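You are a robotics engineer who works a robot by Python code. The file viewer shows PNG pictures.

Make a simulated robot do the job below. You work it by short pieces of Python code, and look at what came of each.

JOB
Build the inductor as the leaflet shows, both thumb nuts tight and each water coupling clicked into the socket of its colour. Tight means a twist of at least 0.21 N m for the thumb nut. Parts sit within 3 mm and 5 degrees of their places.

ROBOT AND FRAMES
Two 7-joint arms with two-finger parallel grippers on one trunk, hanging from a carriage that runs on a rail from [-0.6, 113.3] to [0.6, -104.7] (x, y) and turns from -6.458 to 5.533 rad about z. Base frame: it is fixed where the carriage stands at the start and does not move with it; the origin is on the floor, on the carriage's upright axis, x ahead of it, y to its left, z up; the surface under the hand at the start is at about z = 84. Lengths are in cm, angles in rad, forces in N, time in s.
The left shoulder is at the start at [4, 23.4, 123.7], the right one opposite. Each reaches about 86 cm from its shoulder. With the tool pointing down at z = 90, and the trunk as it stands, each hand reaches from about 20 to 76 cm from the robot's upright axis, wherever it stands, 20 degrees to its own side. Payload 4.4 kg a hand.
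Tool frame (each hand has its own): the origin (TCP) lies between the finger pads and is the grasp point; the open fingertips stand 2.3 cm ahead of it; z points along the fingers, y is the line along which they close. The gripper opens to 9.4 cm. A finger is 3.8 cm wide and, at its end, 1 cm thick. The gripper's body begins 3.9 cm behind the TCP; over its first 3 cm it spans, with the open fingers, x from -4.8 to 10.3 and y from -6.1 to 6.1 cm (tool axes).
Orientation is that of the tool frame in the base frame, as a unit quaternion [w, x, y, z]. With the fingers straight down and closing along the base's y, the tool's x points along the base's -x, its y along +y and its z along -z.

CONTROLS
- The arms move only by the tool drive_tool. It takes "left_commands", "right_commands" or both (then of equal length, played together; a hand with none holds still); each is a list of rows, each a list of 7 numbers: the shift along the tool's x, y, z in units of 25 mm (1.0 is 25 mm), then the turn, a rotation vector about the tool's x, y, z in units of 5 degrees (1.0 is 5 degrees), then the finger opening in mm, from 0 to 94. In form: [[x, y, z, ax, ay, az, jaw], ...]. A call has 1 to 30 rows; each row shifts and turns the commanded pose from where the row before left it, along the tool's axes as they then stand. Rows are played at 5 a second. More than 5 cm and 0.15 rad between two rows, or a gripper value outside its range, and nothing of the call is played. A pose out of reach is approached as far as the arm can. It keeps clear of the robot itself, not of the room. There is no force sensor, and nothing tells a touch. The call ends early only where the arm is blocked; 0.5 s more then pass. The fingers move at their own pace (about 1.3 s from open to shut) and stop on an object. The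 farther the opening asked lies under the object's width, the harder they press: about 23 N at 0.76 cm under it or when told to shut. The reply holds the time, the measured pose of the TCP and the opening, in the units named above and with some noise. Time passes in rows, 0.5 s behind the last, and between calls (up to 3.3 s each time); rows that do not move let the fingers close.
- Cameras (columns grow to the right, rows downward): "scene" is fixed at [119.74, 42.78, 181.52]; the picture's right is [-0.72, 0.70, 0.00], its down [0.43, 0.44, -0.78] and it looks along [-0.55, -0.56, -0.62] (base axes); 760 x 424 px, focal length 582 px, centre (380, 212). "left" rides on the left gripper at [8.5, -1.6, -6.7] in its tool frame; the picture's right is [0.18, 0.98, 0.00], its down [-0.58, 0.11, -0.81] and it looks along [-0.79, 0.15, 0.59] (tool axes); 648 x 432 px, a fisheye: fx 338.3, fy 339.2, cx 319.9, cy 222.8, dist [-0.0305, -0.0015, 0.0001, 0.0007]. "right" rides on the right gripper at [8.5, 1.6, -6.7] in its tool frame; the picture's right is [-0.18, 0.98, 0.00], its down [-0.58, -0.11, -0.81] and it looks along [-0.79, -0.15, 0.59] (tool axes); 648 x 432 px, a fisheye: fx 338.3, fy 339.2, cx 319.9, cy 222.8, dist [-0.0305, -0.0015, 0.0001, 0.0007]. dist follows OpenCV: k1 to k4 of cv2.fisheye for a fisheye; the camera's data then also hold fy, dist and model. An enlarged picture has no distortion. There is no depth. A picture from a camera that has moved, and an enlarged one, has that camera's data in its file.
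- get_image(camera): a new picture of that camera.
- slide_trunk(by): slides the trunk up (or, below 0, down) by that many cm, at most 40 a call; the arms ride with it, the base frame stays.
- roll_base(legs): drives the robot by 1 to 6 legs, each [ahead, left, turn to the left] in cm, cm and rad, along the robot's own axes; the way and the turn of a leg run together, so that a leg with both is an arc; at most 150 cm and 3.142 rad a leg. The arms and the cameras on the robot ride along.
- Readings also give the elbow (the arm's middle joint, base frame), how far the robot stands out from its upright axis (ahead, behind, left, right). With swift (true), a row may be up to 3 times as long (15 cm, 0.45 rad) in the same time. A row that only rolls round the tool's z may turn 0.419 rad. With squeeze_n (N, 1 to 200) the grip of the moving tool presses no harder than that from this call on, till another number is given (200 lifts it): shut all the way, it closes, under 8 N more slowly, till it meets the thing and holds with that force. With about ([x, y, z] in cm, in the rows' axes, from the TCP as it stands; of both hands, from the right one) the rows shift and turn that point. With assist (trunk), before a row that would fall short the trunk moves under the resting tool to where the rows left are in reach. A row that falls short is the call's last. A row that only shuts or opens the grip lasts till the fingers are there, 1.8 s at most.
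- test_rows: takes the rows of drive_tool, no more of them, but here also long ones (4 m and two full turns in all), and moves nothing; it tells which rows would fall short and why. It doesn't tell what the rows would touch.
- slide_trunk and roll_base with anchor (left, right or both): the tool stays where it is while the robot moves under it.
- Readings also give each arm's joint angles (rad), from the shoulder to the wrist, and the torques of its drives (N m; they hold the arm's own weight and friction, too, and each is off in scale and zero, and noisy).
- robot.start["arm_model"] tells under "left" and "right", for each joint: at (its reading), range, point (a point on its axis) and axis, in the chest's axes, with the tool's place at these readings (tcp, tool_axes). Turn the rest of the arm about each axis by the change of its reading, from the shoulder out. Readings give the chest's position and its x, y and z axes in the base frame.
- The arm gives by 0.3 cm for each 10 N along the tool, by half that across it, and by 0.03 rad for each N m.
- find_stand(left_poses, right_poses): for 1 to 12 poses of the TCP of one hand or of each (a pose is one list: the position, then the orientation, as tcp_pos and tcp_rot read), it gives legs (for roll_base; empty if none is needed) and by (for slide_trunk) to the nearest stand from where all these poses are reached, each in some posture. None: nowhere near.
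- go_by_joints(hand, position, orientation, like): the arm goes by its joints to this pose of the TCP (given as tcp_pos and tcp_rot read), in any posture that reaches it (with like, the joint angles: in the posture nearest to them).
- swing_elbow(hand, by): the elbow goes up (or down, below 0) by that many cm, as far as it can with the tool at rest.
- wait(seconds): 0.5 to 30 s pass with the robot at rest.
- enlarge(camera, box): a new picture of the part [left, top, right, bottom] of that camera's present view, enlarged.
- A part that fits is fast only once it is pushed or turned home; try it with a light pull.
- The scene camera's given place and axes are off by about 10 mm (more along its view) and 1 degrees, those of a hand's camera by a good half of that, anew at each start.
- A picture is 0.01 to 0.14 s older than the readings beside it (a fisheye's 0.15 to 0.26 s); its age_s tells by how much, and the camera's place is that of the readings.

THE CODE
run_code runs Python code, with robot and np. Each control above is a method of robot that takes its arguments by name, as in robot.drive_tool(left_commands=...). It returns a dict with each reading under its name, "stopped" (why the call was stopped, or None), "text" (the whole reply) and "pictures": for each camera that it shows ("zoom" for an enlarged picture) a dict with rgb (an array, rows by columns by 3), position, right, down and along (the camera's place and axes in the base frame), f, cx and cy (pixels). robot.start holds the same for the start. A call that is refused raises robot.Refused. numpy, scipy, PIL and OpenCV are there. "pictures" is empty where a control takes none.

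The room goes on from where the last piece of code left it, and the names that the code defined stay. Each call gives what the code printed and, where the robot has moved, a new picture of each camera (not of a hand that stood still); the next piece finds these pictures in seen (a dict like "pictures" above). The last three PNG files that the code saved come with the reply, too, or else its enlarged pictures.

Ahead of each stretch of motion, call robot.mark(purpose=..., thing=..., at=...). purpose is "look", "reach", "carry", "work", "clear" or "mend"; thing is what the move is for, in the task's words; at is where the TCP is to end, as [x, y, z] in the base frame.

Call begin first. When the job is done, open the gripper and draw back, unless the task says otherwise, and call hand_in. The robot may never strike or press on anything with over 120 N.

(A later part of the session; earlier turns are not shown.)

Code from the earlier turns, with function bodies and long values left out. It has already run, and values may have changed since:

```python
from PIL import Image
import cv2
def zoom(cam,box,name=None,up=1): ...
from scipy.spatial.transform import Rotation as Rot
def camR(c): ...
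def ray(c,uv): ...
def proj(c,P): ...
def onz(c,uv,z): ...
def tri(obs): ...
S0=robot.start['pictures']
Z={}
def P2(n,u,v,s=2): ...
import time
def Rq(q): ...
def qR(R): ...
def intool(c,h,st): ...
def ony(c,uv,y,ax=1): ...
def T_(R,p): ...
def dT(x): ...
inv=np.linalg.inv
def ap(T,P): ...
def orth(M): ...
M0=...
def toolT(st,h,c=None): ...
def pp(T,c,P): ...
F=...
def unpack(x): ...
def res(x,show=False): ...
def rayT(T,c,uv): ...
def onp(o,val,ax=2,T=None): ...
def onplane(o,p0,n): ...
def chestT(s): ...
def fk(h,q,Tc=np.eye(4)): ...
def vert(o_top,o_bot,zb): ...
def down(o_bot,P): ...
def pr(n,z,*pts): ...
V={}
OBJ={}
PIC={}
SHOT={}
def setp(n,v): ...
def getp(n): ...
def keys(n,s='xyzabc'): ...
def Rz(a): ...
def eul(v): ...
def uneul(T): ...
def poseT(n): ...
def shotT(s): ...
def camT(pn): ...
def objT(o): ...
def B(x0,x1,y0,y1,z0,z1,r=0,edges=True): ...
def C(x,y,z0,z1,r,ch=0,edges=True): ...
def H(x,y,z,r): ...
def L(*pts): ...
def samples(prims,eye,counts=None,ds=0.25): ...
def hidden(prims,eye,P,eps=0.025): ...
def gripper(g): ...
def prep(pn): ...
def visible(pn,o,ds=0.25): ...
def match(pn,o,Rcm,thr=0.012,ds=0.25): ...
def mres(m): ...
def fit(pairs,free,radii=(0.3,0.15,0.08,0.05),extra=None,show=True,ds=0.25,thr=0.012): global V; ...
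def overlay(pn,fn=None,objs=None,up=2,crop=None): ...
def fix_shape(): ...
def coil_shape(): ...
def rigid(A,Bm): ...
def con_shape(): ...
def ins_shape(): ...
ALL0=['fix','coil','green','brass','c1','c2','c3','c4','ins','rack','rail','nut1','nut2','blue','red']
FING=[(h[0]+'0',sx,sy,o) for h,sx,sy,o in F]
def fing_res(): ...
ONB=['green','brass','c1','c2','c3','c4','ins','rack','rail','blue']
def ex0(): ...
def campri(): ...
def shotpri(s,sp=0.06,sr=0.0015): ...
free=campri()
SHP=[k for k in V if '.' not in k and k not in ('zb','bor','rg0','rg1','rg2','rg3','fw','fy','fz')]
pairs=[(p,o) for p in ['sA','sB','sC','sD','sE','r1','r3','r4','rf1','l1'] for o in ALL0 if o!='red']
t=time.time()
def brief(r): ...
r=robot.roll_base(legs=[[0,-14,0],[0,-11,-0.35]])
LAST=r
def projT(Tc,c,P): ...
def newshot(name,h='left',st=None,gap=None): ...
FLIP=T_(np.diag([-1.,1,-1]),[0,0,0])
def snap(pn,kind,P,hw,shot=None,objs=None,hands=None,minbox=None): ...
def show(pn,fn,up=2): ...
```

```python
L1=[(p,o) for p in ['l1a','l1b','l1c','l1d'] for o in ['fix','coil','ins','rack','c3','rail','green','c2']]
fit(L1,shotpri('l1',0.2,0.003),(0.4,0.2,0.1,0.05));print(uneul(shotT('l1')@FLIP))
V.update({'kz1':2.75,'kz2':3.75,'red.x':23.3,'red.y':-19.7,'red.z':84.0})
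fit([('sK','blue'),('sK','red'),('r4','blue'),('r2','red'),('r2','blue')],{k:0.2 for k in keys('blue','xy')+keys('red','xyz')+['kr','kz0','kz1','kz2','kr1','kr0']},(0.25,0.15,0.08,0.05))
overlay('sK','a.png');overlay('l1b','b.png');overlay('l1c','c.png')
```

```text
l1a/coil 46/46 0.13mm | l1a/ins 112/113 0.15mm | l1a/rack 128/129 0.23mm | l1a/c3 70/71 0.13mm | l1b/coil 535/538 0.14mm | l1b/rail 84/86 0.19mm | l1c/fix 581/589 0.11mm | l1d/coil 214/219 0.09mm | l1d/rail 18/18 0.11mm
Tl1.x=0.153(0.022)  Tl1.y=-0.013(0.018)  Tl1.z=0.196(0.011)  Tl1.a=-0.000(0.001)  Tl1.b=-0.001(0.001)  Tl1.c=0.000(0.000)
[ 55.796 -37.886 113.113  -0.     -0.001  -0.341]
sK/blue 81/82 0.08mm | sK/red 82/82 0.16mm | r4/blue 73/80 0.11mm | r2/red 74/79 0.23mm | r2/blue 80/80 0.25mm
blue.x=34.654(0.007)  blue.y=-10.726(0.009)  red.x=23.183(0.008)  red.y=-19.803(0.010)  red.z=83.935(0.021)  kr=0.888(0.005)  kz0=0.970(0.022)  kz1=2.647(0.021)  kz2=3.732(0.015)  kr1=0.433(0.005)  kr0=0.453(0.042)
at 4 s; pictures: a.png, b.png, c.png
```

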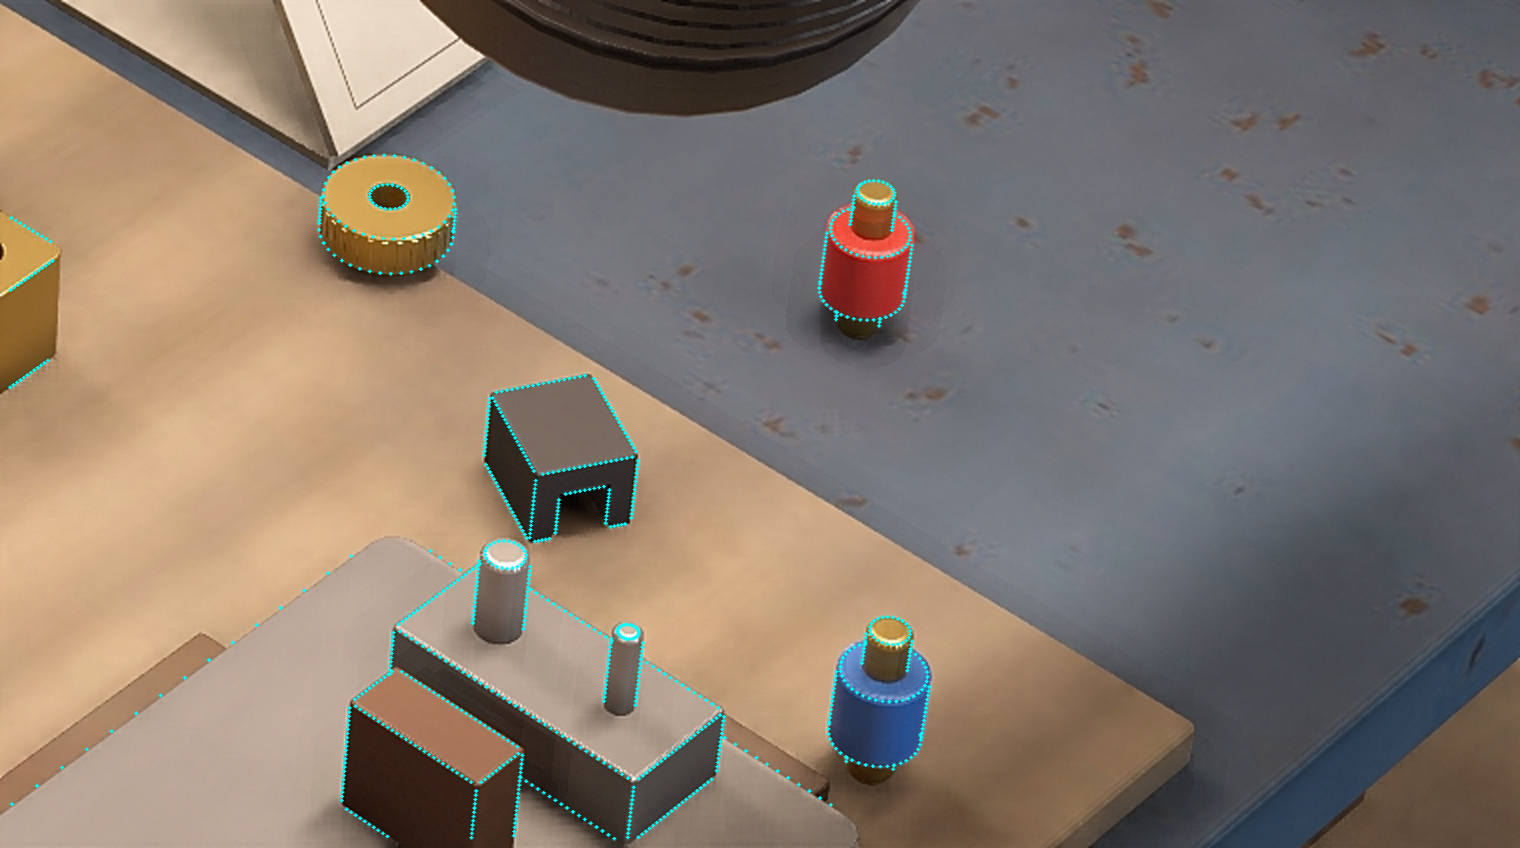

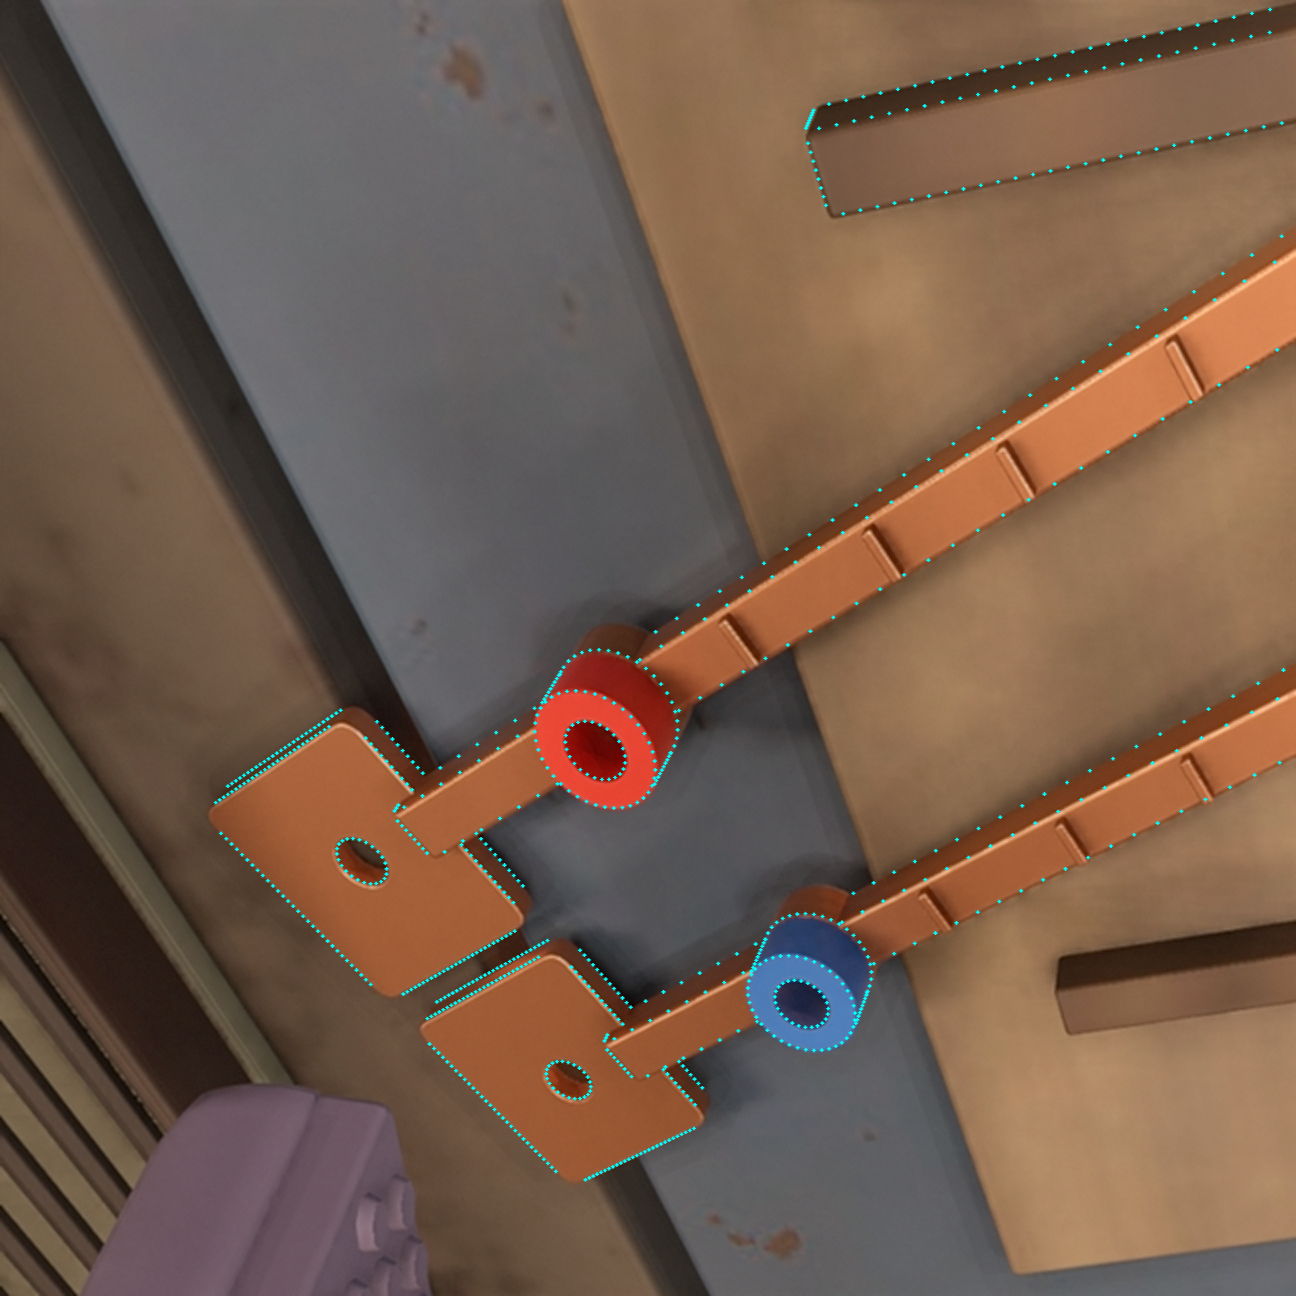

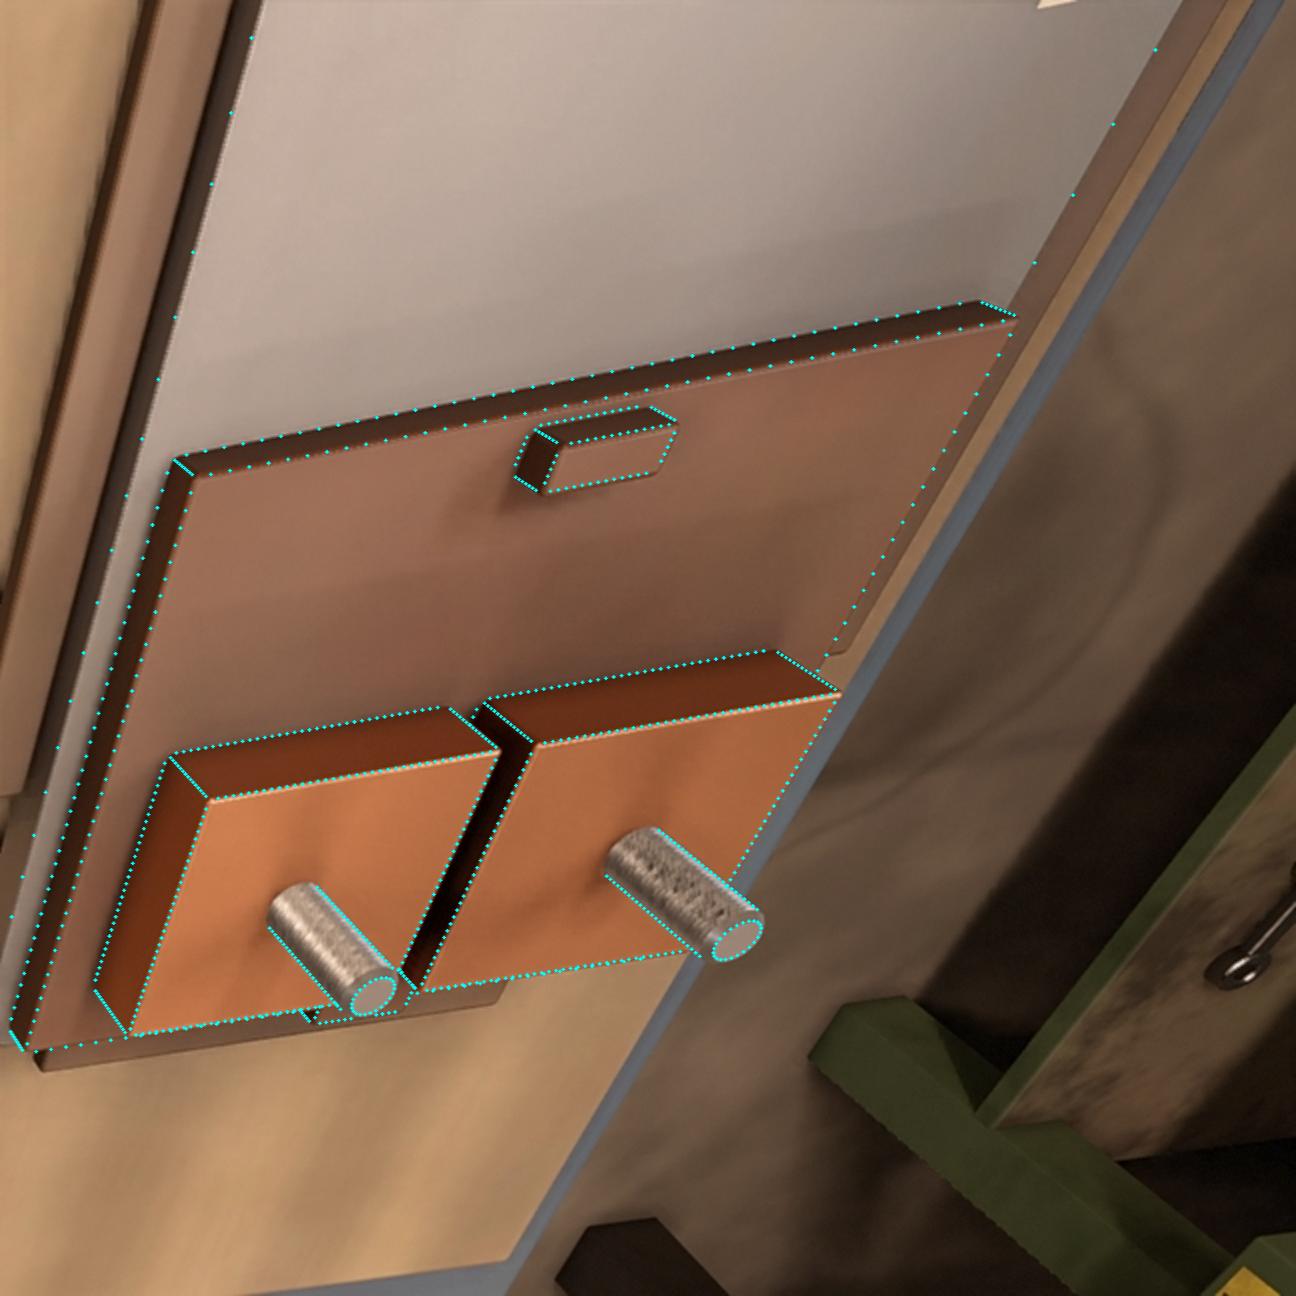

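```python
def TP(v): return eul(np.asarray(v,float))@FLIP
def PV(T,near=None):
    v=uneul(T@FLIP)
    if near is not None: v[5]+=2*np.pi*np.round((near-v[5])/(2*np.pi))
    return v
def plan(v0,wps,acc=1.1,Lr=26.):
    # wps: (pose6, speed cm/row, blend radius at this point)
    S=np.array([1,1,1,Lr,Lr,Lr]);pts=[np.array(v0,float)*S]+[np.array(w[0],float)*S for w in wps];sp=[w[1] for w in wps];br=[w[2] if len(w)>2 else 0 for w in wps]
    X=[pts[0]];U=[sp[0]];SEG=[0];cur=pts[0]
    for i in range(1,len(pts)):
        a=pts[i]-pts[i-1];la=np.linalg.norm(a)+1e-9
        if i<len(pts)-1 and br[i-1]>0:
            b=pts[i+1]-pts[i];lb=np.linalg.norm(b)+1e-9;ra=min(br[i-1],np.linalg.norm(pts[i]-cur));rb=min(br[i-1],lb*(0.5 if i<len(pts)-2 and br[i]>0 else 1));A=pts[i]-a/la*ra;Bq=pts[i]+b/lb*rb
        else: A=pts[i];Bq=None
        n=int(np.linalg.norm(A-cur)/0.02)+1
        for t in np.arange(1,n+1)/n: X.append(cur+(A-cur)*t);U.append(sp[i-1]);SEG.append(i-1)
        cur=A
        if Bq is not None:
            n=int((ra+rb)/0.02)+2
            for t in np.arange(1,n+1)/n: X.append((1-t)**2*A+2*t*(1-t)*pts[i]+t*t*Bq);U.append(sp[i-1]*(1-t)+sp[i]*t);SEG.append(i-1 if t<.5 else i)
            cur=Bq
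    X=np.array(X);U=np.array(U,float);SEG=np.array(SEG);k=np.r_[True,np.linalg.norm(np.diff(X,axis=0),axis=1)>1e-6];X,U,SEG=X[k],U[k],SEG[k]
    d=np.diff(X,axis=0);ds=np.linalg.norm(d,axis=1);t=d/ds[:,None]
    lim=np.minimum(4.3/(np.linalg.norm(t[:,:3],axis=1)+1e-9),0.138*Lr/(np.linalg.norm(t[:,3:],axis=1)+1e-9));U[1:]=np.minimum(U[1:],lim)
    kap=np.linalg.norm(np.diff(t,axis=0),axis=1)/(0.5*(ds[1:]+ds[:-1]));U[1:-1]=np.minimum(U[1:-1],np.sqrt(1.6*acc/(kap+1e-9)));U[0]=U[-1]=0
    for i in range(1,len(U)): U[i]=min(U[i],np.sqrt(U[i-1]**2+2*acc*ds[i-1]))
    for i in range(len(U)-2,-1,-1): U[i]=min(U[i],np.sqrt(U[i+1]**2+2*acc*ds[i]))
    tt=np.r_[0,np.cumsum(ds/(0.5*(U[1:]+U[:-1])+1e-9))] if len(U)>2 else np.array([0,1.]);N=int(np.ceil(tt[-1]));ts=np.arange(1,N+1)*tt[-1]/N
    return np.stack([np.interp(ts,tt,X[:,j]) for j in range(6)],1)/S,np.round(np.interp(ts,tt,SEG)).astype(int)
def rows_of(v0,Q,jaws):
    T=TP(v0);out=[]
    for q,j in zip(Q,jaws):
        T2=TP(q);D=inv(T)@T2;out.append([float(a) for a in np.r_[D[:3,3]/2.5,np.degrees(Rot.from_matrix(D[:3,:3]).as_rotvec())/5,j]]);T=T2
    return out
class Mv:
    def __init__(s,v0,jaw): s.v0=np.array(v0,float);s.Q=[];s.J=[];s.jaw=jaw
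    @property
    def v(s): return s.Q[-1] if s.Q else s.v0
    def go(s,wps,jaw=None,jseg=0,acc=1.1):
        Q,seg=plan(s.v,wps,acc)
        for q,g in zip(Q,seg):
            if jaw is not None and g>=jseg: s.jaw=jaw
            s.Q.append(q);s.J.append(s.jaw)
        if jaw is not None: s.jaw=jaw
        return s
    def grip(s,jaw,n=1):
        s.jaw=jaw
        for _ in range(n): s.Q.append(s.v.copy());s.J.append(jaw)
        return s
    def rows(s): return rows_of(s.v0,s.Q,s.J)
    def test(s):
        R=s.rows();print(len(R),'rows:',robot.test_rows(left_commands=R[:30])['text']);return s
    def run(s,**kw):
        global LAST,CUR,JAW
        R=s.rows();assert len(R)<=30,len(R)
        r=robot.drive_tool(left_commands=R,**kw);LAST=r;CUR=s.v.copy();JAW=s.jaw;LOG.append((CUR.copy(),r))
        m=PV(toolT(r,'left'),CUR[5])
        print('t',r['time_s'],'rows',len(R),'stopped',r['stopped'],'| aim',CUR,'read-aim',m-CUR,'gap',r['left_finger_gap'])
        print('   q',r['left_joint angles'],'tau',r['left_joint torques'],'elbow',r['left_elbow'],'chest z',r['chest position'][2])
        return r
LOG=[]
def up(v,dz): v=np.array(v,float);v[2]+=dz;return v
CUR=PV(shotT('l1'));JAW=94
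G_ins=T_(np.diag([-1.,1,-1]),[1.33,0,4.5])   # tool in the insulator's frame
g=PV(objT('ins')@G_ins);print(CUR,g)
m=Mv(CUR,JAW).go([(up(g,8),4.3,6),(up(g,2.0),2.0)],jaw=20).test()
robot.mark(purpose='reach',thing='insulator',at=list(g[:3]))
r=m.run()
```

```text
[ 55.796 -37.886 113.113  -0.     -0.001  -0.341] [ 67.966 -27.858  89.631   0.      0.      0.005]
11 rows: every row is in reach
t 6.6 rows 11 stopped None | aim [ 67.966 -27.858  91.631   0.      0.      0.005] read-aim [ 0.054 -0.132 -0.081  0.     0.    -0.001] gap 2.04
   q [1.115, 0.387, -1.272, 0.998, 1.159, -1.436, 0.918] tau [25.27, 1.4, 10.68, 3.11, 0.02, -0.07, -0.07] elbow [46.05, -3.92, 113.39] chest z 128.27
at 7 s; pictures: scene, left
```

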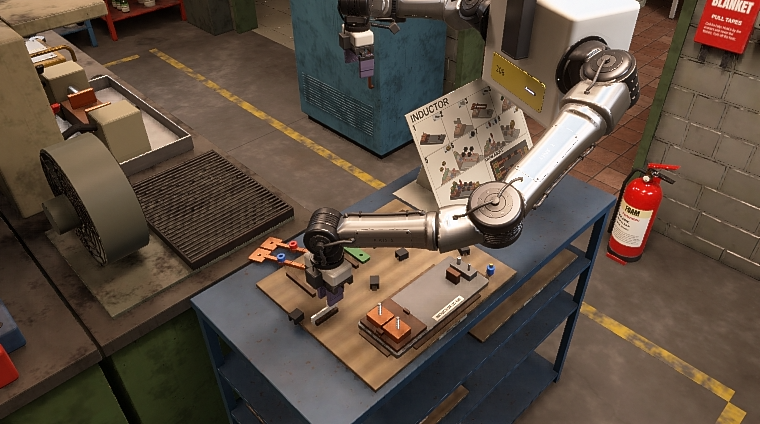

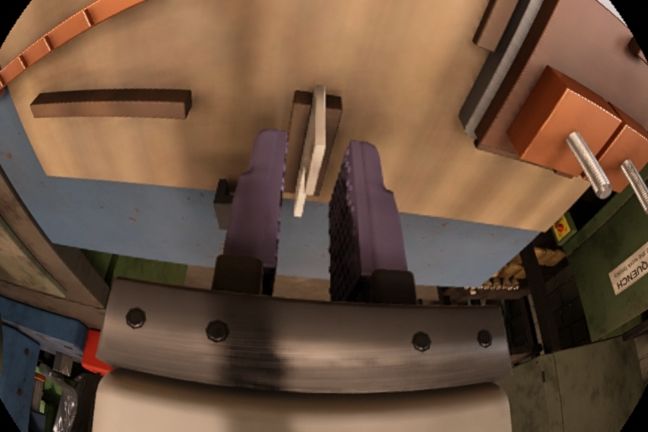

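```python
def shot(name,gap=None):
    c=robot.get_image(camera='left')['pictures']['left']
    T2=T_(camR(c),c['position'])@inv(M0['left']);v=PV(T2,CUR[5]);v[:3]=CUR[:3]
    SHOT[name]=('left',TP(v),gap if gap is not None else LAST['left_finger_gap']);setp('T'+name,np.zeros(6))
    print('shot',name,'cam-derived minus aim',PV(T2,CUR[5])-CUR,'age',c['age_s']);return name
def pairs_of(pics,objs=None): return [(p,o) for p in pics for o in (objs or PIC[p]['objs'])]
shot('l2')
snap('l2a','left',[68.5,-27.9,87],3.5,'l2');snap('l2b','left',[64.5,-17.5,89],5,'l2');snap('l2c','left',[62,-38,86.5],4,'l2')
snap('s2','scene',[68,-25,88],7,hands=['l2'])
fit(pairs_of(['l2a','l2b','l2c'],['fix','ins','rack','coil']),shotpri('l2',0.2,0.003),(0.2,0.1,0.05));print(PV(shotT('l2'))-CUR)
overlay('l2a','a.png');overlay('l2b','b.png');overlay('s2','c.png')
```

```text
shot l2 cam-derived minus aim [ 0.164 -0.131  0.006 -0.003  0.001 -0.003] age 0.178
l2a/ins 109/109 0.09mm | l2a/rack 93/93 0.17mm | l2b/fix 476/488 0.17mm | l2b/ins 108/109 0.17mm | l2b/rack 93/93 0.25mm | l2c/coil 258/277 0.16mm
Tl2.x=-0.013(0.005)  Tl2.y=-0.110(0.004)  Tl2.z=-0.092(0.007)  Tl2.a=-0.000(0.000)  Tl2.b=-0.000(0.001)  Tl2.c=0.002(0.000)
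[ 0.013 -0.109  0.093 -0.003  0.001 -0.004]
at 7 s; pictures: a.png, b.png, c.png
```

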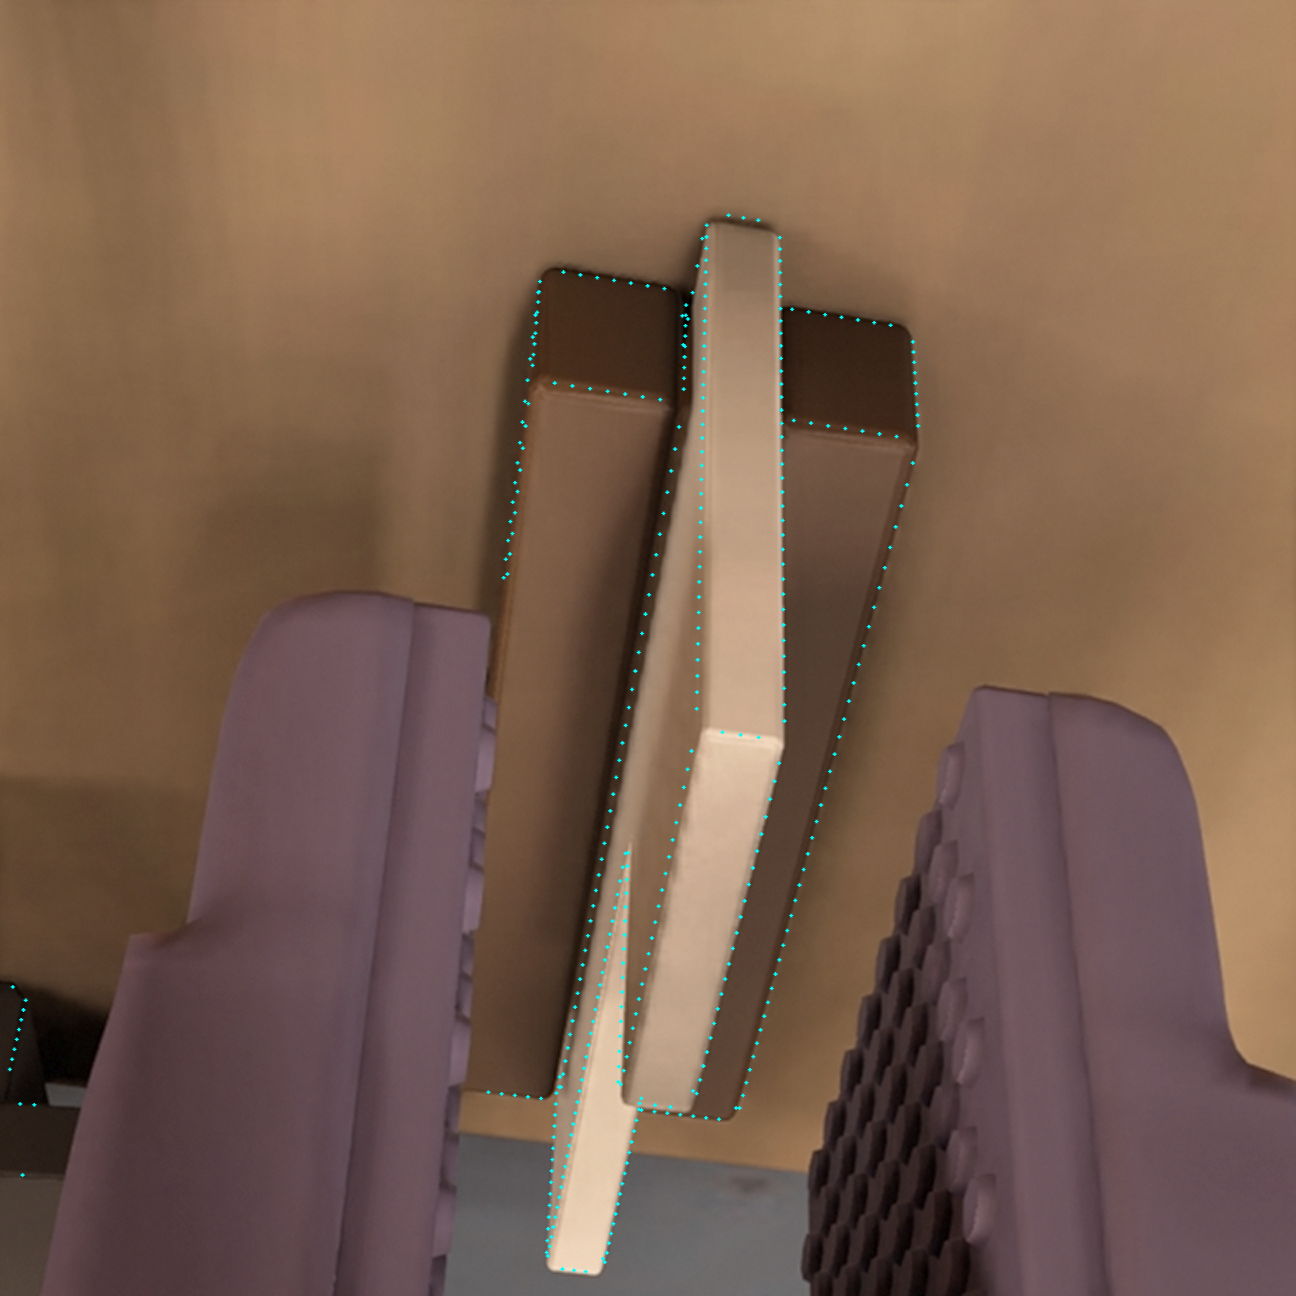

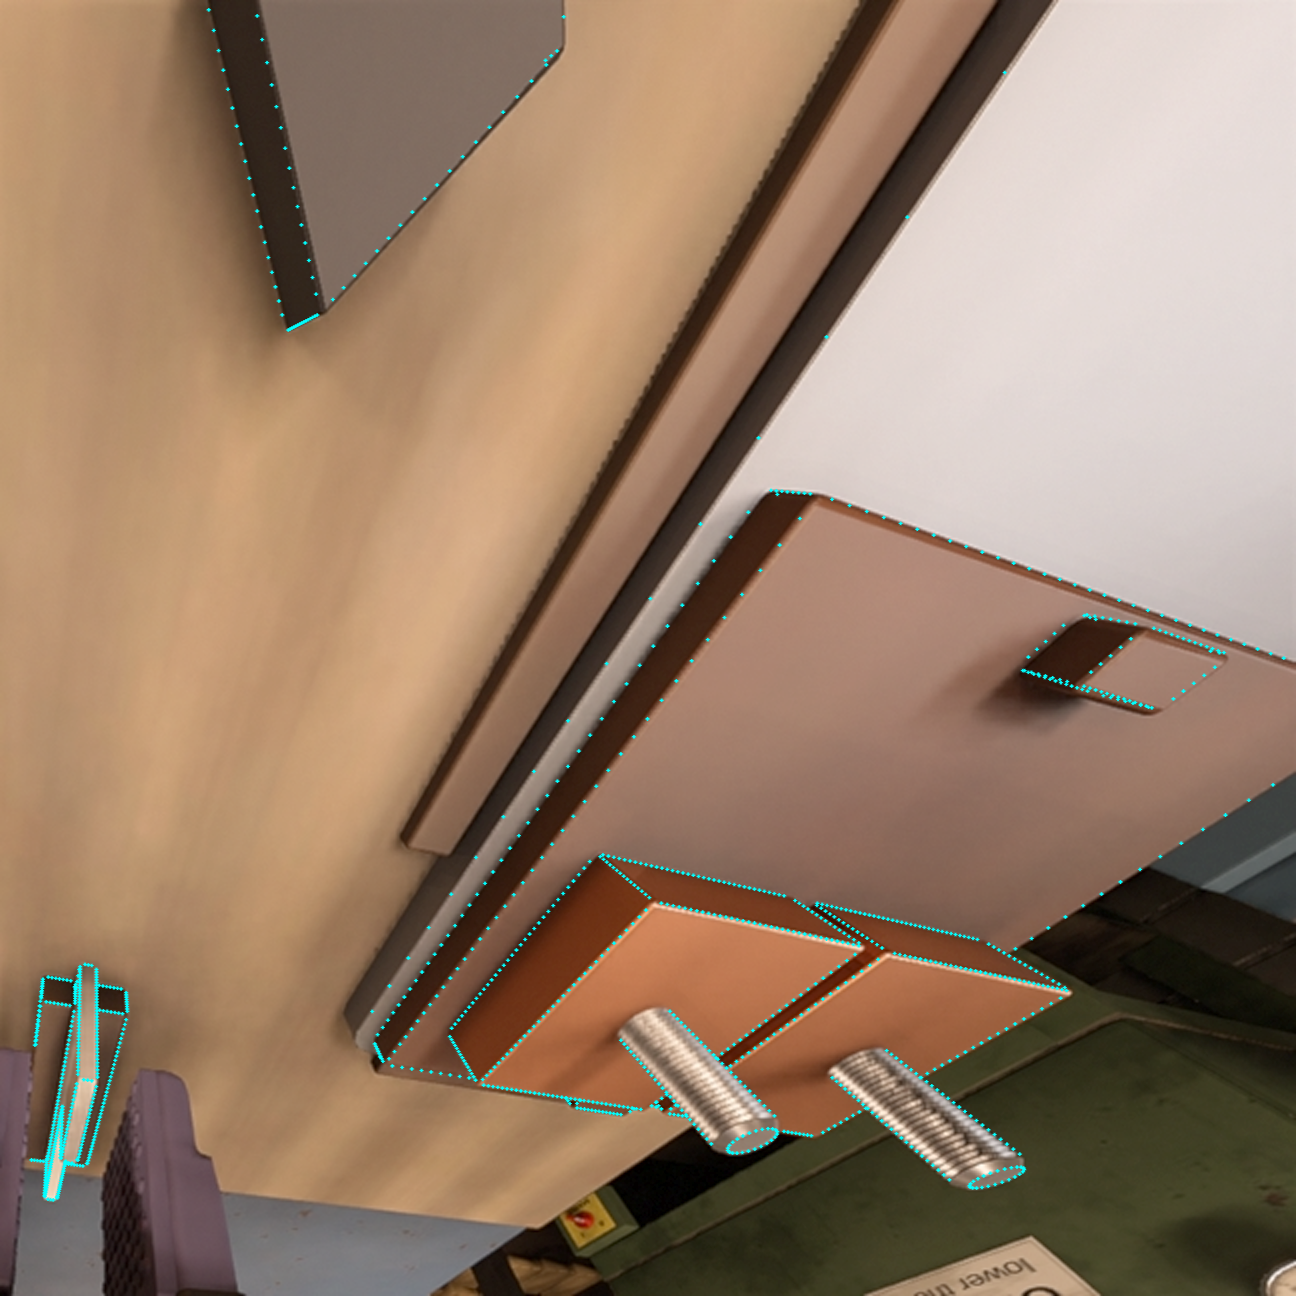

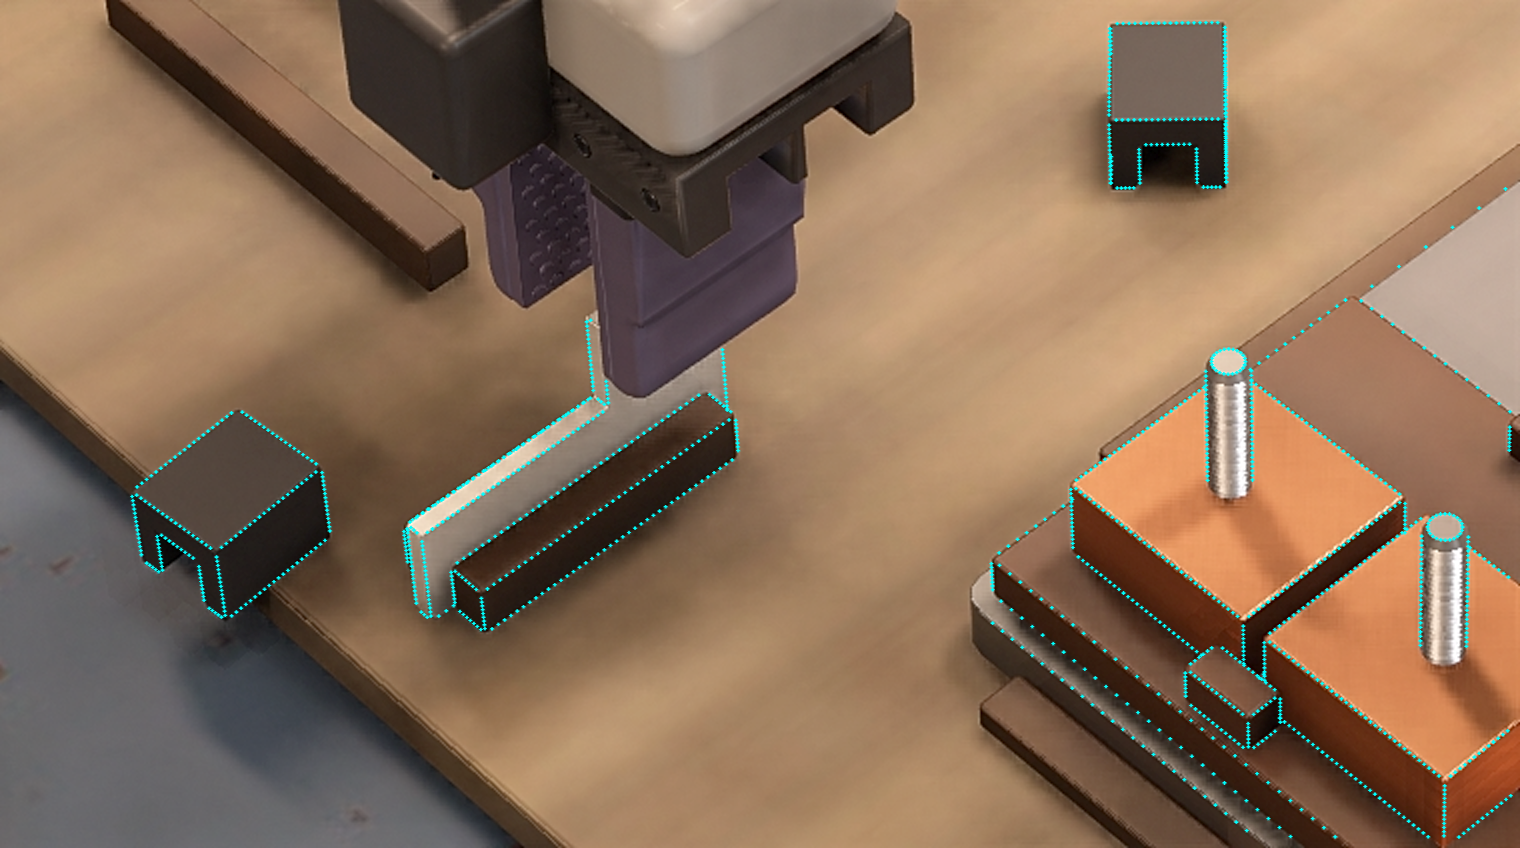

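```python
FING+=[('l2',1,-1,('l2a',490,616)),('l2',1,1,('l2a',978,685)),('l2',-1,1,('l2a',810,1160)),('l2',-1,-1,('s2',525,307)),('l2',-1,1,('s2',603,380))]
SHOT['l1']=('left',SHOT['l1'][1]@poseT('Tl1'),9.41);setp('Tl1',np.zeros(6))
free=campri();free.update(shotpri('r0',0.1));free.update(shotpri('l0',0.12));free.update(shotpri('l1',0.12,0.002));free.update(shotpri('l2',0.1,0.002))
for o in ALL0:
    for k in ('xyzabc' if o in('coil','ins') else 'xyz' if o in('nut1','nut2','blue','red') else 'xyzc'): free[o+'.'+k]=0.3 if k in 'xyz' else 0.05
for k in SHP: free[k]=0.1
free.update(fw=(1.8,0.1),fy=(0.07,0.03),fz=(2.28,0.03))
pairs=pairs_of(['sA','sB','sC','sD','sK','s2','r3','r4','l1','l1a','l1b','l1c','l1d','l2a','l2c'],ALL0)+[('l2b','fix'),('l2b','c2'),('r1','brass'),('r1','nut1'),('r1','nut2'),('r1','c1'),('r2','red')]
t=time.time();sd=fit(pairs,free,(0.08,0.05),ex0);print(time.time()-t);print(np.round(fing_res(),1));print(PV(shotT('l2'))-CUR)
```

```text
sA/coil 662/664 0.07mm | sA/green 152/152 0.02mm | sA/rail 138/138 0.31mm | sB/fix 70/70 0.13mm | sB/coil 60/62 0.11mm | sB/green 174/174 0.03mm | sB/brass 132/132 0.06mm | sB/c1 85/87 0.05mm | sB/c4 18/18 0.04mm | sB/rail 104/104 0.30mm | sB/nut1 87/87 0.11mm | sB/nut2 87/87 0.13mm | sC/fix 514/518 0.08mm | sC/coil 13/13 0.03mm | sC/c2 84/85 0.08mm | sC/c3 86/87 0.06mm | sC/ins 119/119 0.05mm | sC/rack 114/115 0.11mm | sD/fix 749/751 0.08mm | sD/c2 29/30 0.11mm | sK/fix 276/277 0.13mm | sK/brass 17/17 0.05mm | sK/c4 87/87 0.10mm | sK/nut1 87/87 0.09mm | sK/blue 80/80 0.10mm | sK/red 79/80 0.15mm | s2/fix 432/432 0.08mm | s2/c2 94/94 0.09mm | s2/c3 87/87 0.09mm | s2/ins 77/77 0.05mm | s2/rack 115/115 0.08mm | r3/coil 333/337 0.18mm | r3/green 174/174 0.03mm | r3/c2 86/87 0.06mm | r3/c3 89/89 0.14mm | r3/ins 95/104 0.12mm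 | r3/rack 107/128 0.14mm | r3/rail 138/144 0.36mm | r4/fix 475/485 0.14mm | r4/c4 76/80 0.13mm | r4/nut1 8/8 0.06mm | r4/blue 71/78 0.12mm | l1/fix 692/704 0.20mm | l1/coil 324/324 0.37mm | l1/green 3/3 0.03mm | l1/c2 85/87 0.13mm | l1/c3 83/87 0.25mm | l1/ins 111/115 0.23mm | l1/rack 93/97 0.23mm | l1/rail 45/46 0.35mm | l1a/coil 46/46 0.03mm | l1a/c3 71/71 0.12mm | l1a/ins 111/112 0.08mm | l1a/rack 128/129 0.15mm | l1b/coil 535/538 0.07mm | l1b/rail 77/85 0.08mm | l1c/fix 582/589 0.08mm | l1d/coil 214/219 0.05mm | l1d/rail 18/18 0.04mm | l2a/c3 6/6 0.19mm | l2a/ins 108/108 0.04mm | l2a/rack 93/93 0.13mm | l2c/coil 257/278 0.10mm | l2b/fix 477/488 0.15mm | l2b/c2 33/33 0.07mm | r1/brass 124/124 0.15mm | r1/nut1 77/85 0.13mm | r1/nut2 87/87 0.37mm | r1/c1 81/87 0.17mm | r2/red 72/76 0.21mm
scene.x=-0.263(0.149)  scene.y=-0.405(0.150)  scene.z=-0.286(0.117)  scene.a=-0.006(0.001)  scene.b=-0.007(0.000)  scene.c=0.009(0.002)  Mleft.x=0.394(0.023)  Mleft.y=-0.265(0.030)  Mleft.z=-0.559(0.039)  Mleft.a=-0.008(0.001)  Mleft.b=-0.003(0.002)  Mleft.c=0.001(0.001)  Mright.x=-0.134(0.034)  Mright.y=-0.338(0.036)  Mright.z=-0.278(0.042)  Mright.a=-0.001(0.002)  Mright.b=-0.001(0.002)  Mright.c=-0.007(0.002)  Tr0.x=-0.006(0.056)  Tr0.y=0.031(0.057)  Tr0.z=-0.017(0.052)  Tr0.a=0.001(0.001)  Tr0.b=-0.000(0.001)  Tr0.c=-0.000(0.001)  Tl0.x=0.086(0.074)  Tl0.y=0.002(0.058)  Tl0.z=0.094(0.056)  Tl0.a=-0.001(0.001)  Tl0.b=-0.000(0.001)  Tl0.c=0.000(0.001)  Tl1.x=-0.018(0.054)  Tl1.y=0.046(0.051)  Tl1.z=0.081(0.050)  Tl1.a=0.000(0.001)  Tl1.b=-0.000(0.001)  Tl1.c=-0.000(0.001)  Tl2.x=-0.046(0.050)  Tl2.y=-0.076(0.052)  Tl2.z=-0.042(0.047)  Tl2.a=0.000(0.001)  Tl2.b=0.001(0.001)  Tl2.c=0.001(0.001)  fix.x=63.520(0.053)  fix.y=-14.844(0.051)  fix.z=89.055(0.046)  fix.c=0.006(0.002)  coil.x=66.545(0.069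)  coil.y=-55.168(0.060)  coil.z=84.264(0.050)  coil.a=0.033(0.001)  coil.b=0.097(0.001)  coil.c=-1.219(0.002)  green.x=52.049(0.051)  green.y=-38.658(0.047)  green.z=85.149(0.047)  green.c=0.013(0.002)  brass.x=38.178(0.050)  brass.y=-32.950(0.053)  brass.z=85.145(0.048)  brass.c=3.167(0.005)  c1.x=44.868(0.049)  c1.y=-29.403(0.049)  c1.z=85.143(0.048)  c1.c=-0.167(0.010)  c2.x=55.982(0.048)  c2.y=-27.108(0.046)  c2.z=85.155(0.047)  c2.c=0.814(0.004)  c3.x=75.035(0.054)  c3.y=-31.393(0.060)  c3.z=85.135(0.048)  c3.c=0.103(0.005)  c4.x=32.799(0.052)  c4.y=-20.141(0.057)  c4.z=85.165(0.048)  c4.c=1.071(0.006)  ins.x=66.621(0.052)  ins.y=-27.843(0.052)  ins.z=85.155(0.049)  ins.a=-0.002(0.003)  ins.b=-0.001(0.004)  ins.c=0.006(0.002)  rack.x=70.110(0.052)  rack.y=-27.810(0.055)  rack.z=85.153(0.047)  rack.c=0.008(0.002)  rail.x=55.142(0.051)  rail.y=-38.940(0.048)  rail.z=85.195(0.047)  rail.c=0.006(0.002)  nut1.x=29.432(0.052)  nut1.y=-27.697(0.060)  nut1.z=85.583(0.050)  nut2.x=40.457(0.058)  nut2.y=-44.953(0.055)  nut2.z=85.576(0.051)  blue.x=34.631(0.058)  blue.y=-10.735(0.058)  blue.z=85.154(0.050)  red.x=23.166(0.057)  red.y=-19.824(0.068)  red.z=83.951(0.055)  cux=1.966(0.004)  cuy0=0.254(0.005)  cuy1=4.577(0.007)  zbr=-1.785(0.007)  zpl=-2.736(0.009)  sy=2.604(0.003)  sr=0.391(0.003)  sz=3.148(0.009)  bx0=-5.883(0.007)  bx1=3.082(0.007)  by=5.492(0.007)  sn0=-5.683(0.009)  sn1=-5.130(0.009)  sf0=2.098(0.016)  sf1=2.858(0.011)  sty=0.776(0.008)  stz=-0.914(0.013)  px0=-26.544(0.028)  px1=3.528(0.009)  py=6.014(0.009)  su0=-21.213(0.024)  su1=-19.866(0.024)  suy=1.558(0.011)  pe0=-25.607(0.027)  pe1=-22.893(0.025)  pey=2.967(0.009)  pez=-1.018(0.013)  pinx=-24.247(0.026)  piny=1.502(0.007)  pr1=0.487(0.008)  pr2=0.301(0.007)  pinz=0.994(0.016)  lx0=-18.046(0.023)  lx1=-9.004(0.021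)  ly0=4.098(0.009)  ly1=5.521(0.010)  tx=2.000(0.008)  ty0=0.327(0.008)  ty1=4.596(0.008)  tz=0.555(0.012)  thr=0.453(0.008)  lw=0.461(0.002)  lh=0.934(0.008)  l0=-1.587(0.023)  l1=-21.004(0.025)  skx=-6.701(0.015)  skr=1.004(0.005)  skz0=0.923(0.017)  skz=2.172(0.011)  skh=0.500(0.006)  gx=1.296(0.005)  gy=4.596(0.011)  gz=0.936(0.012)  ghr=0.449(0.006)  qx=1.292(0.009)  qy=2.796(0.013)  qz=2.728(0.018)  qh1=0.501(0.013)  qh2=0.313(0.014)  cx=1.287(0.004)  cy=1.097(0.003)  cz=1.835(0.011)  ci=0.549(0.008)  cd=1.169(0.018)  it=0.199(0.003)  il=6.972(0.018)  ih1=2.255(0.025)  ih2=4.320(0.022)  iw=2.669(0.017)  rkl=2.982(0.009)  rkw=0.861(0.008)  rkh=1.075(0.014)  rkg=0.227(0.007)  nr=1.419(0.006)  nh=0.923(0.019)  nhr=0.407(0.008)  kr=0.888(0.006)  kz0=0.961(0.032)  kz1=2.638(0.031)  kz2=3.726(0.028)  kr1=0.434(0.006)  kr0=0.452(0.039)  zboard=85.155(0.046)  fw=1.800(0.013)  fy=0.098(0.011)  fz=2.286(0.028)
38.26094126701355
[ 0.3  0.1 -0.4 -1.3  0.   0.3  0.   0.6  1.2 -0.1  0.1  0.5 -1.2 -1.1  0.1 -1.2  0.7  0.7  0.3  0.3 -0.1 -0.2  0.4 -0.4 -0.5 -0.3 -0.5 -0.6 -0.4 -0.   1.
  2.6  0.3 -0.6  0.7 -1.7]
[ 0.047 -0.075  0.043 -0.004  0.002 -0.004]
at 7 s; pictures: none, as the robot has not moved
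```

```python
def sync(s,wrot=0.6):
    global CUR
    v=PV(shotT(s),CUR[5]);v[3:]=CUR[3:]+wrot*(v[3:]-CUR[3:]);CUR=v;return v
sync('l2')
g=PV(T_(Rz(V['ins.c']),getp('ins')[:3])@G_ins)
INS_AT=T_(np.eye(3),[(V['sn1']+V['sf0'])/2-V['il']/2,0,V['zbr']])
p=PV(objT('fix')@INS_AT@G_ins);print(g,p)
m=Mv(CUR,JAW).go([(g,1.2)]).grip(0)
robot.mark(purpose='reach',thing='insulator',at=list(g[:3]));r=m.run()
assert 0.1<r['left_finger_gap']<0.5
hi=98.2
m=Mv(CUR,JAW).go([(up(g,hi-g[2]+0.6),3.0,4.5),(up(p,hi-p[2]),3.5,1.8),(up(p,2.5),1.5)])
Q=np.array(m.Q);print(Q[:,:3])
robot.mark(purpose='carry',thing='insulator',at=list(p[:3]));r=m.run()
```

```text
[ 67.951 -27.834  89.655   0.      0.      0.006] [ 59.848 -14.868  91.77    0.      0.      0.006]
t 8.2 rows 4 stopped None | aim [ 67.951 -27.834  89.655   0.      0.      0.006] read-aim [-0.151  0.014  0.185 -0.002  0.002  0.004] gap 0.38
   q [1.093, 0.372, -1.272, 0.96, 1.145, -1.407, 0.908] tau [26.45, 2.78, 10.18, 3.1, 0.04, -0.15, -0.05] elbow [45.68, -4.53, 112.51] chest z 128.27
[[ 67.951 -27.834  90.134]
 [ 67.951 -27.834  91.571]
 [ 67.951 -27.834  93.962]
 [ 67.724 -27.471  96.632]
 [ 66.925 -26.193  98.192]
 [ 65.486 -23.891  98.618]
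 [ 63.757 -21.123  98.489]
 [ 62.05  -18.392  98.363]
 [ 60.727 -16.275  98.262]
 [ 59.993 -15.1    97.54 ]
 [ 59.848 -14.868  96.047]
 [ 59.848 -14.868  94.749]
 [ 59.848 -14.868  94.27 ]]
t 11.3 rows 13 stopped None | aim [ 59.848 -14.868  94.27    0.      0.      0.006] read-aim [ 0.102  0.018  0.06  -0.002  0.002  0.004] gap 0.38
   q [0.986, 0.834, -1.229, 1.634, 1.185, -1.489, 1.1] tau [20.39, 8.0, 13.78, 3.29, -0.11, -0.1, 0.05] elbow [42.4, 12.37, 114.37] chest z 128.72
at 11 s; pictures: scene, left
```

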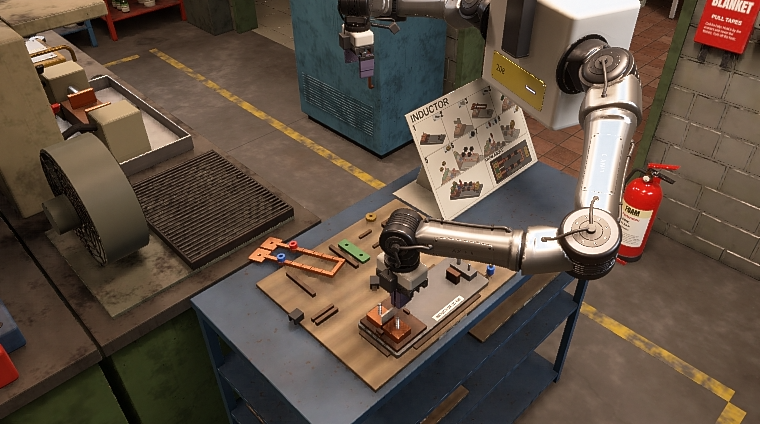

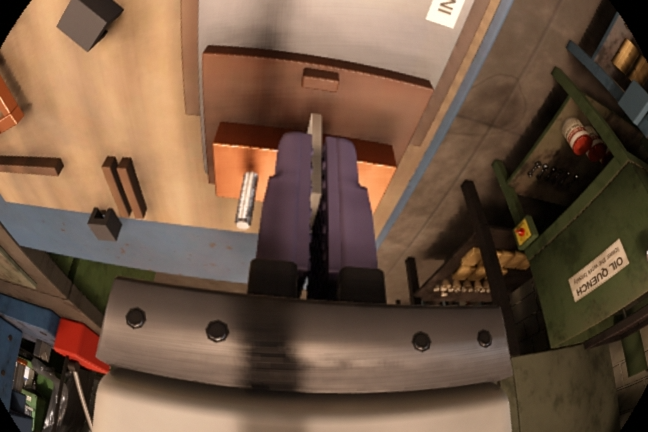

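```python
HELD={}
def hold(o,G,s):
    HELD['s']=s;OBJ[o]['frame']=lambda: shotT(HELD['s'])@FLIP
    if G is not None: setp(o,uneul(FLIP@inv(G)))
def drop(o):
    T=objT(o);OBJ[o].pop('frame',None);setp(o,uneul(T))
def getG(o,s): return inv(objT(o))@shotT(s)
shot('l3');hold('ins',G_ins,'l3')
snap('l3a','left',[59.5,-14.9,88.5],5.5,'l3');snap('l3b','left',[58.6,-14.9,90.5],2.2,'l3');snap('l3c','left',[66,-28,86],8,'l3')
snap('s3','scene',[62,-15,89.5],5,hands=['l3'])
fit(pairs_of(['l3a'],['fix'])+pairs_of(['l3c'],['rack','c3','c2']),shotpri('l3',0.2,0.003),(0.25,0.1,0.05))
f=shotpri('l3',0.2,0.003);f.update({'ins.x':0.15,'ins.y':0.05,'ins.z':0.15,'ins.a':0.01,'ins.b':0.02,'ins.c':0.01})
fit(pairs_of(['l3a','l3b','s3'],['fix','ins'])+pairs_of(['l3c'],['rack','c3','c2']),f,(0.12,0.07,0.04));print(PV(shotT('l3'))-CUR)
print('ins vs seat',uneul(inv(objT('fix')@INS_AT)@objT('ins')))
overlay('l3a','a.png');overlay('l3b','b.png');overlay('s3','c.png')
```

```text
shot l3 cam-derived minus aim [-0.015 -0.058  0.176 -0.001  0.003  0.005] age 0.177
l3a/fix 356/357 0.09mm | l3c/rack 162/163 0.17mm | l3c/c3 87/87 0.23mm | l3c/c2 86/87 0.10mm
Tl3.x=0.066(0.010)  Tl3.y=-0.055(0.009)  Tl3.z=0.059(0.010)  Tl3.a=-0.001(0.001)  Tl3.b=-0.003(0.001)  Tl3.c=-0.001(0.001)
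l3a/fix 355/358 0.09mm | l3a/ins 15/17 0.06mm | l3b/fix 63/63 0.10mm | l3b/ins 14/16 0.02mm | s3/fix 682/688 0.10mm | s3/ins 81/81 0.06mm | l3c/rack 162/163 0.17mm | l3c/c3 87/87 0.23mm | l3c/c2 86/87 0.10mm
Tl3.x=0.066(0.010)  Tl3.y=-0.056(0.009)  Tl3.z=0.065(0.009)  Tl3.a=-0.001(0.001)  Tl3.b=-0.003(0.001)  Tl3.c=-0.001(0.001)  ins.x=-1.257(0.050)  ins.y=-0.009(0.011)  ins.z=-4.442(0.031)  ins.a=0.005(0.006)  ins.b=0.002(0.010)  ins.c=-0.000(0.005)
[-0.065 -0.057 -0.064  0.    -0.     0.006]
ins vs seat [ 0.008 -0.071  2.494  0.005  0.002  0.005]
at 11 s; pictures: a.png, b.png, c.png
```

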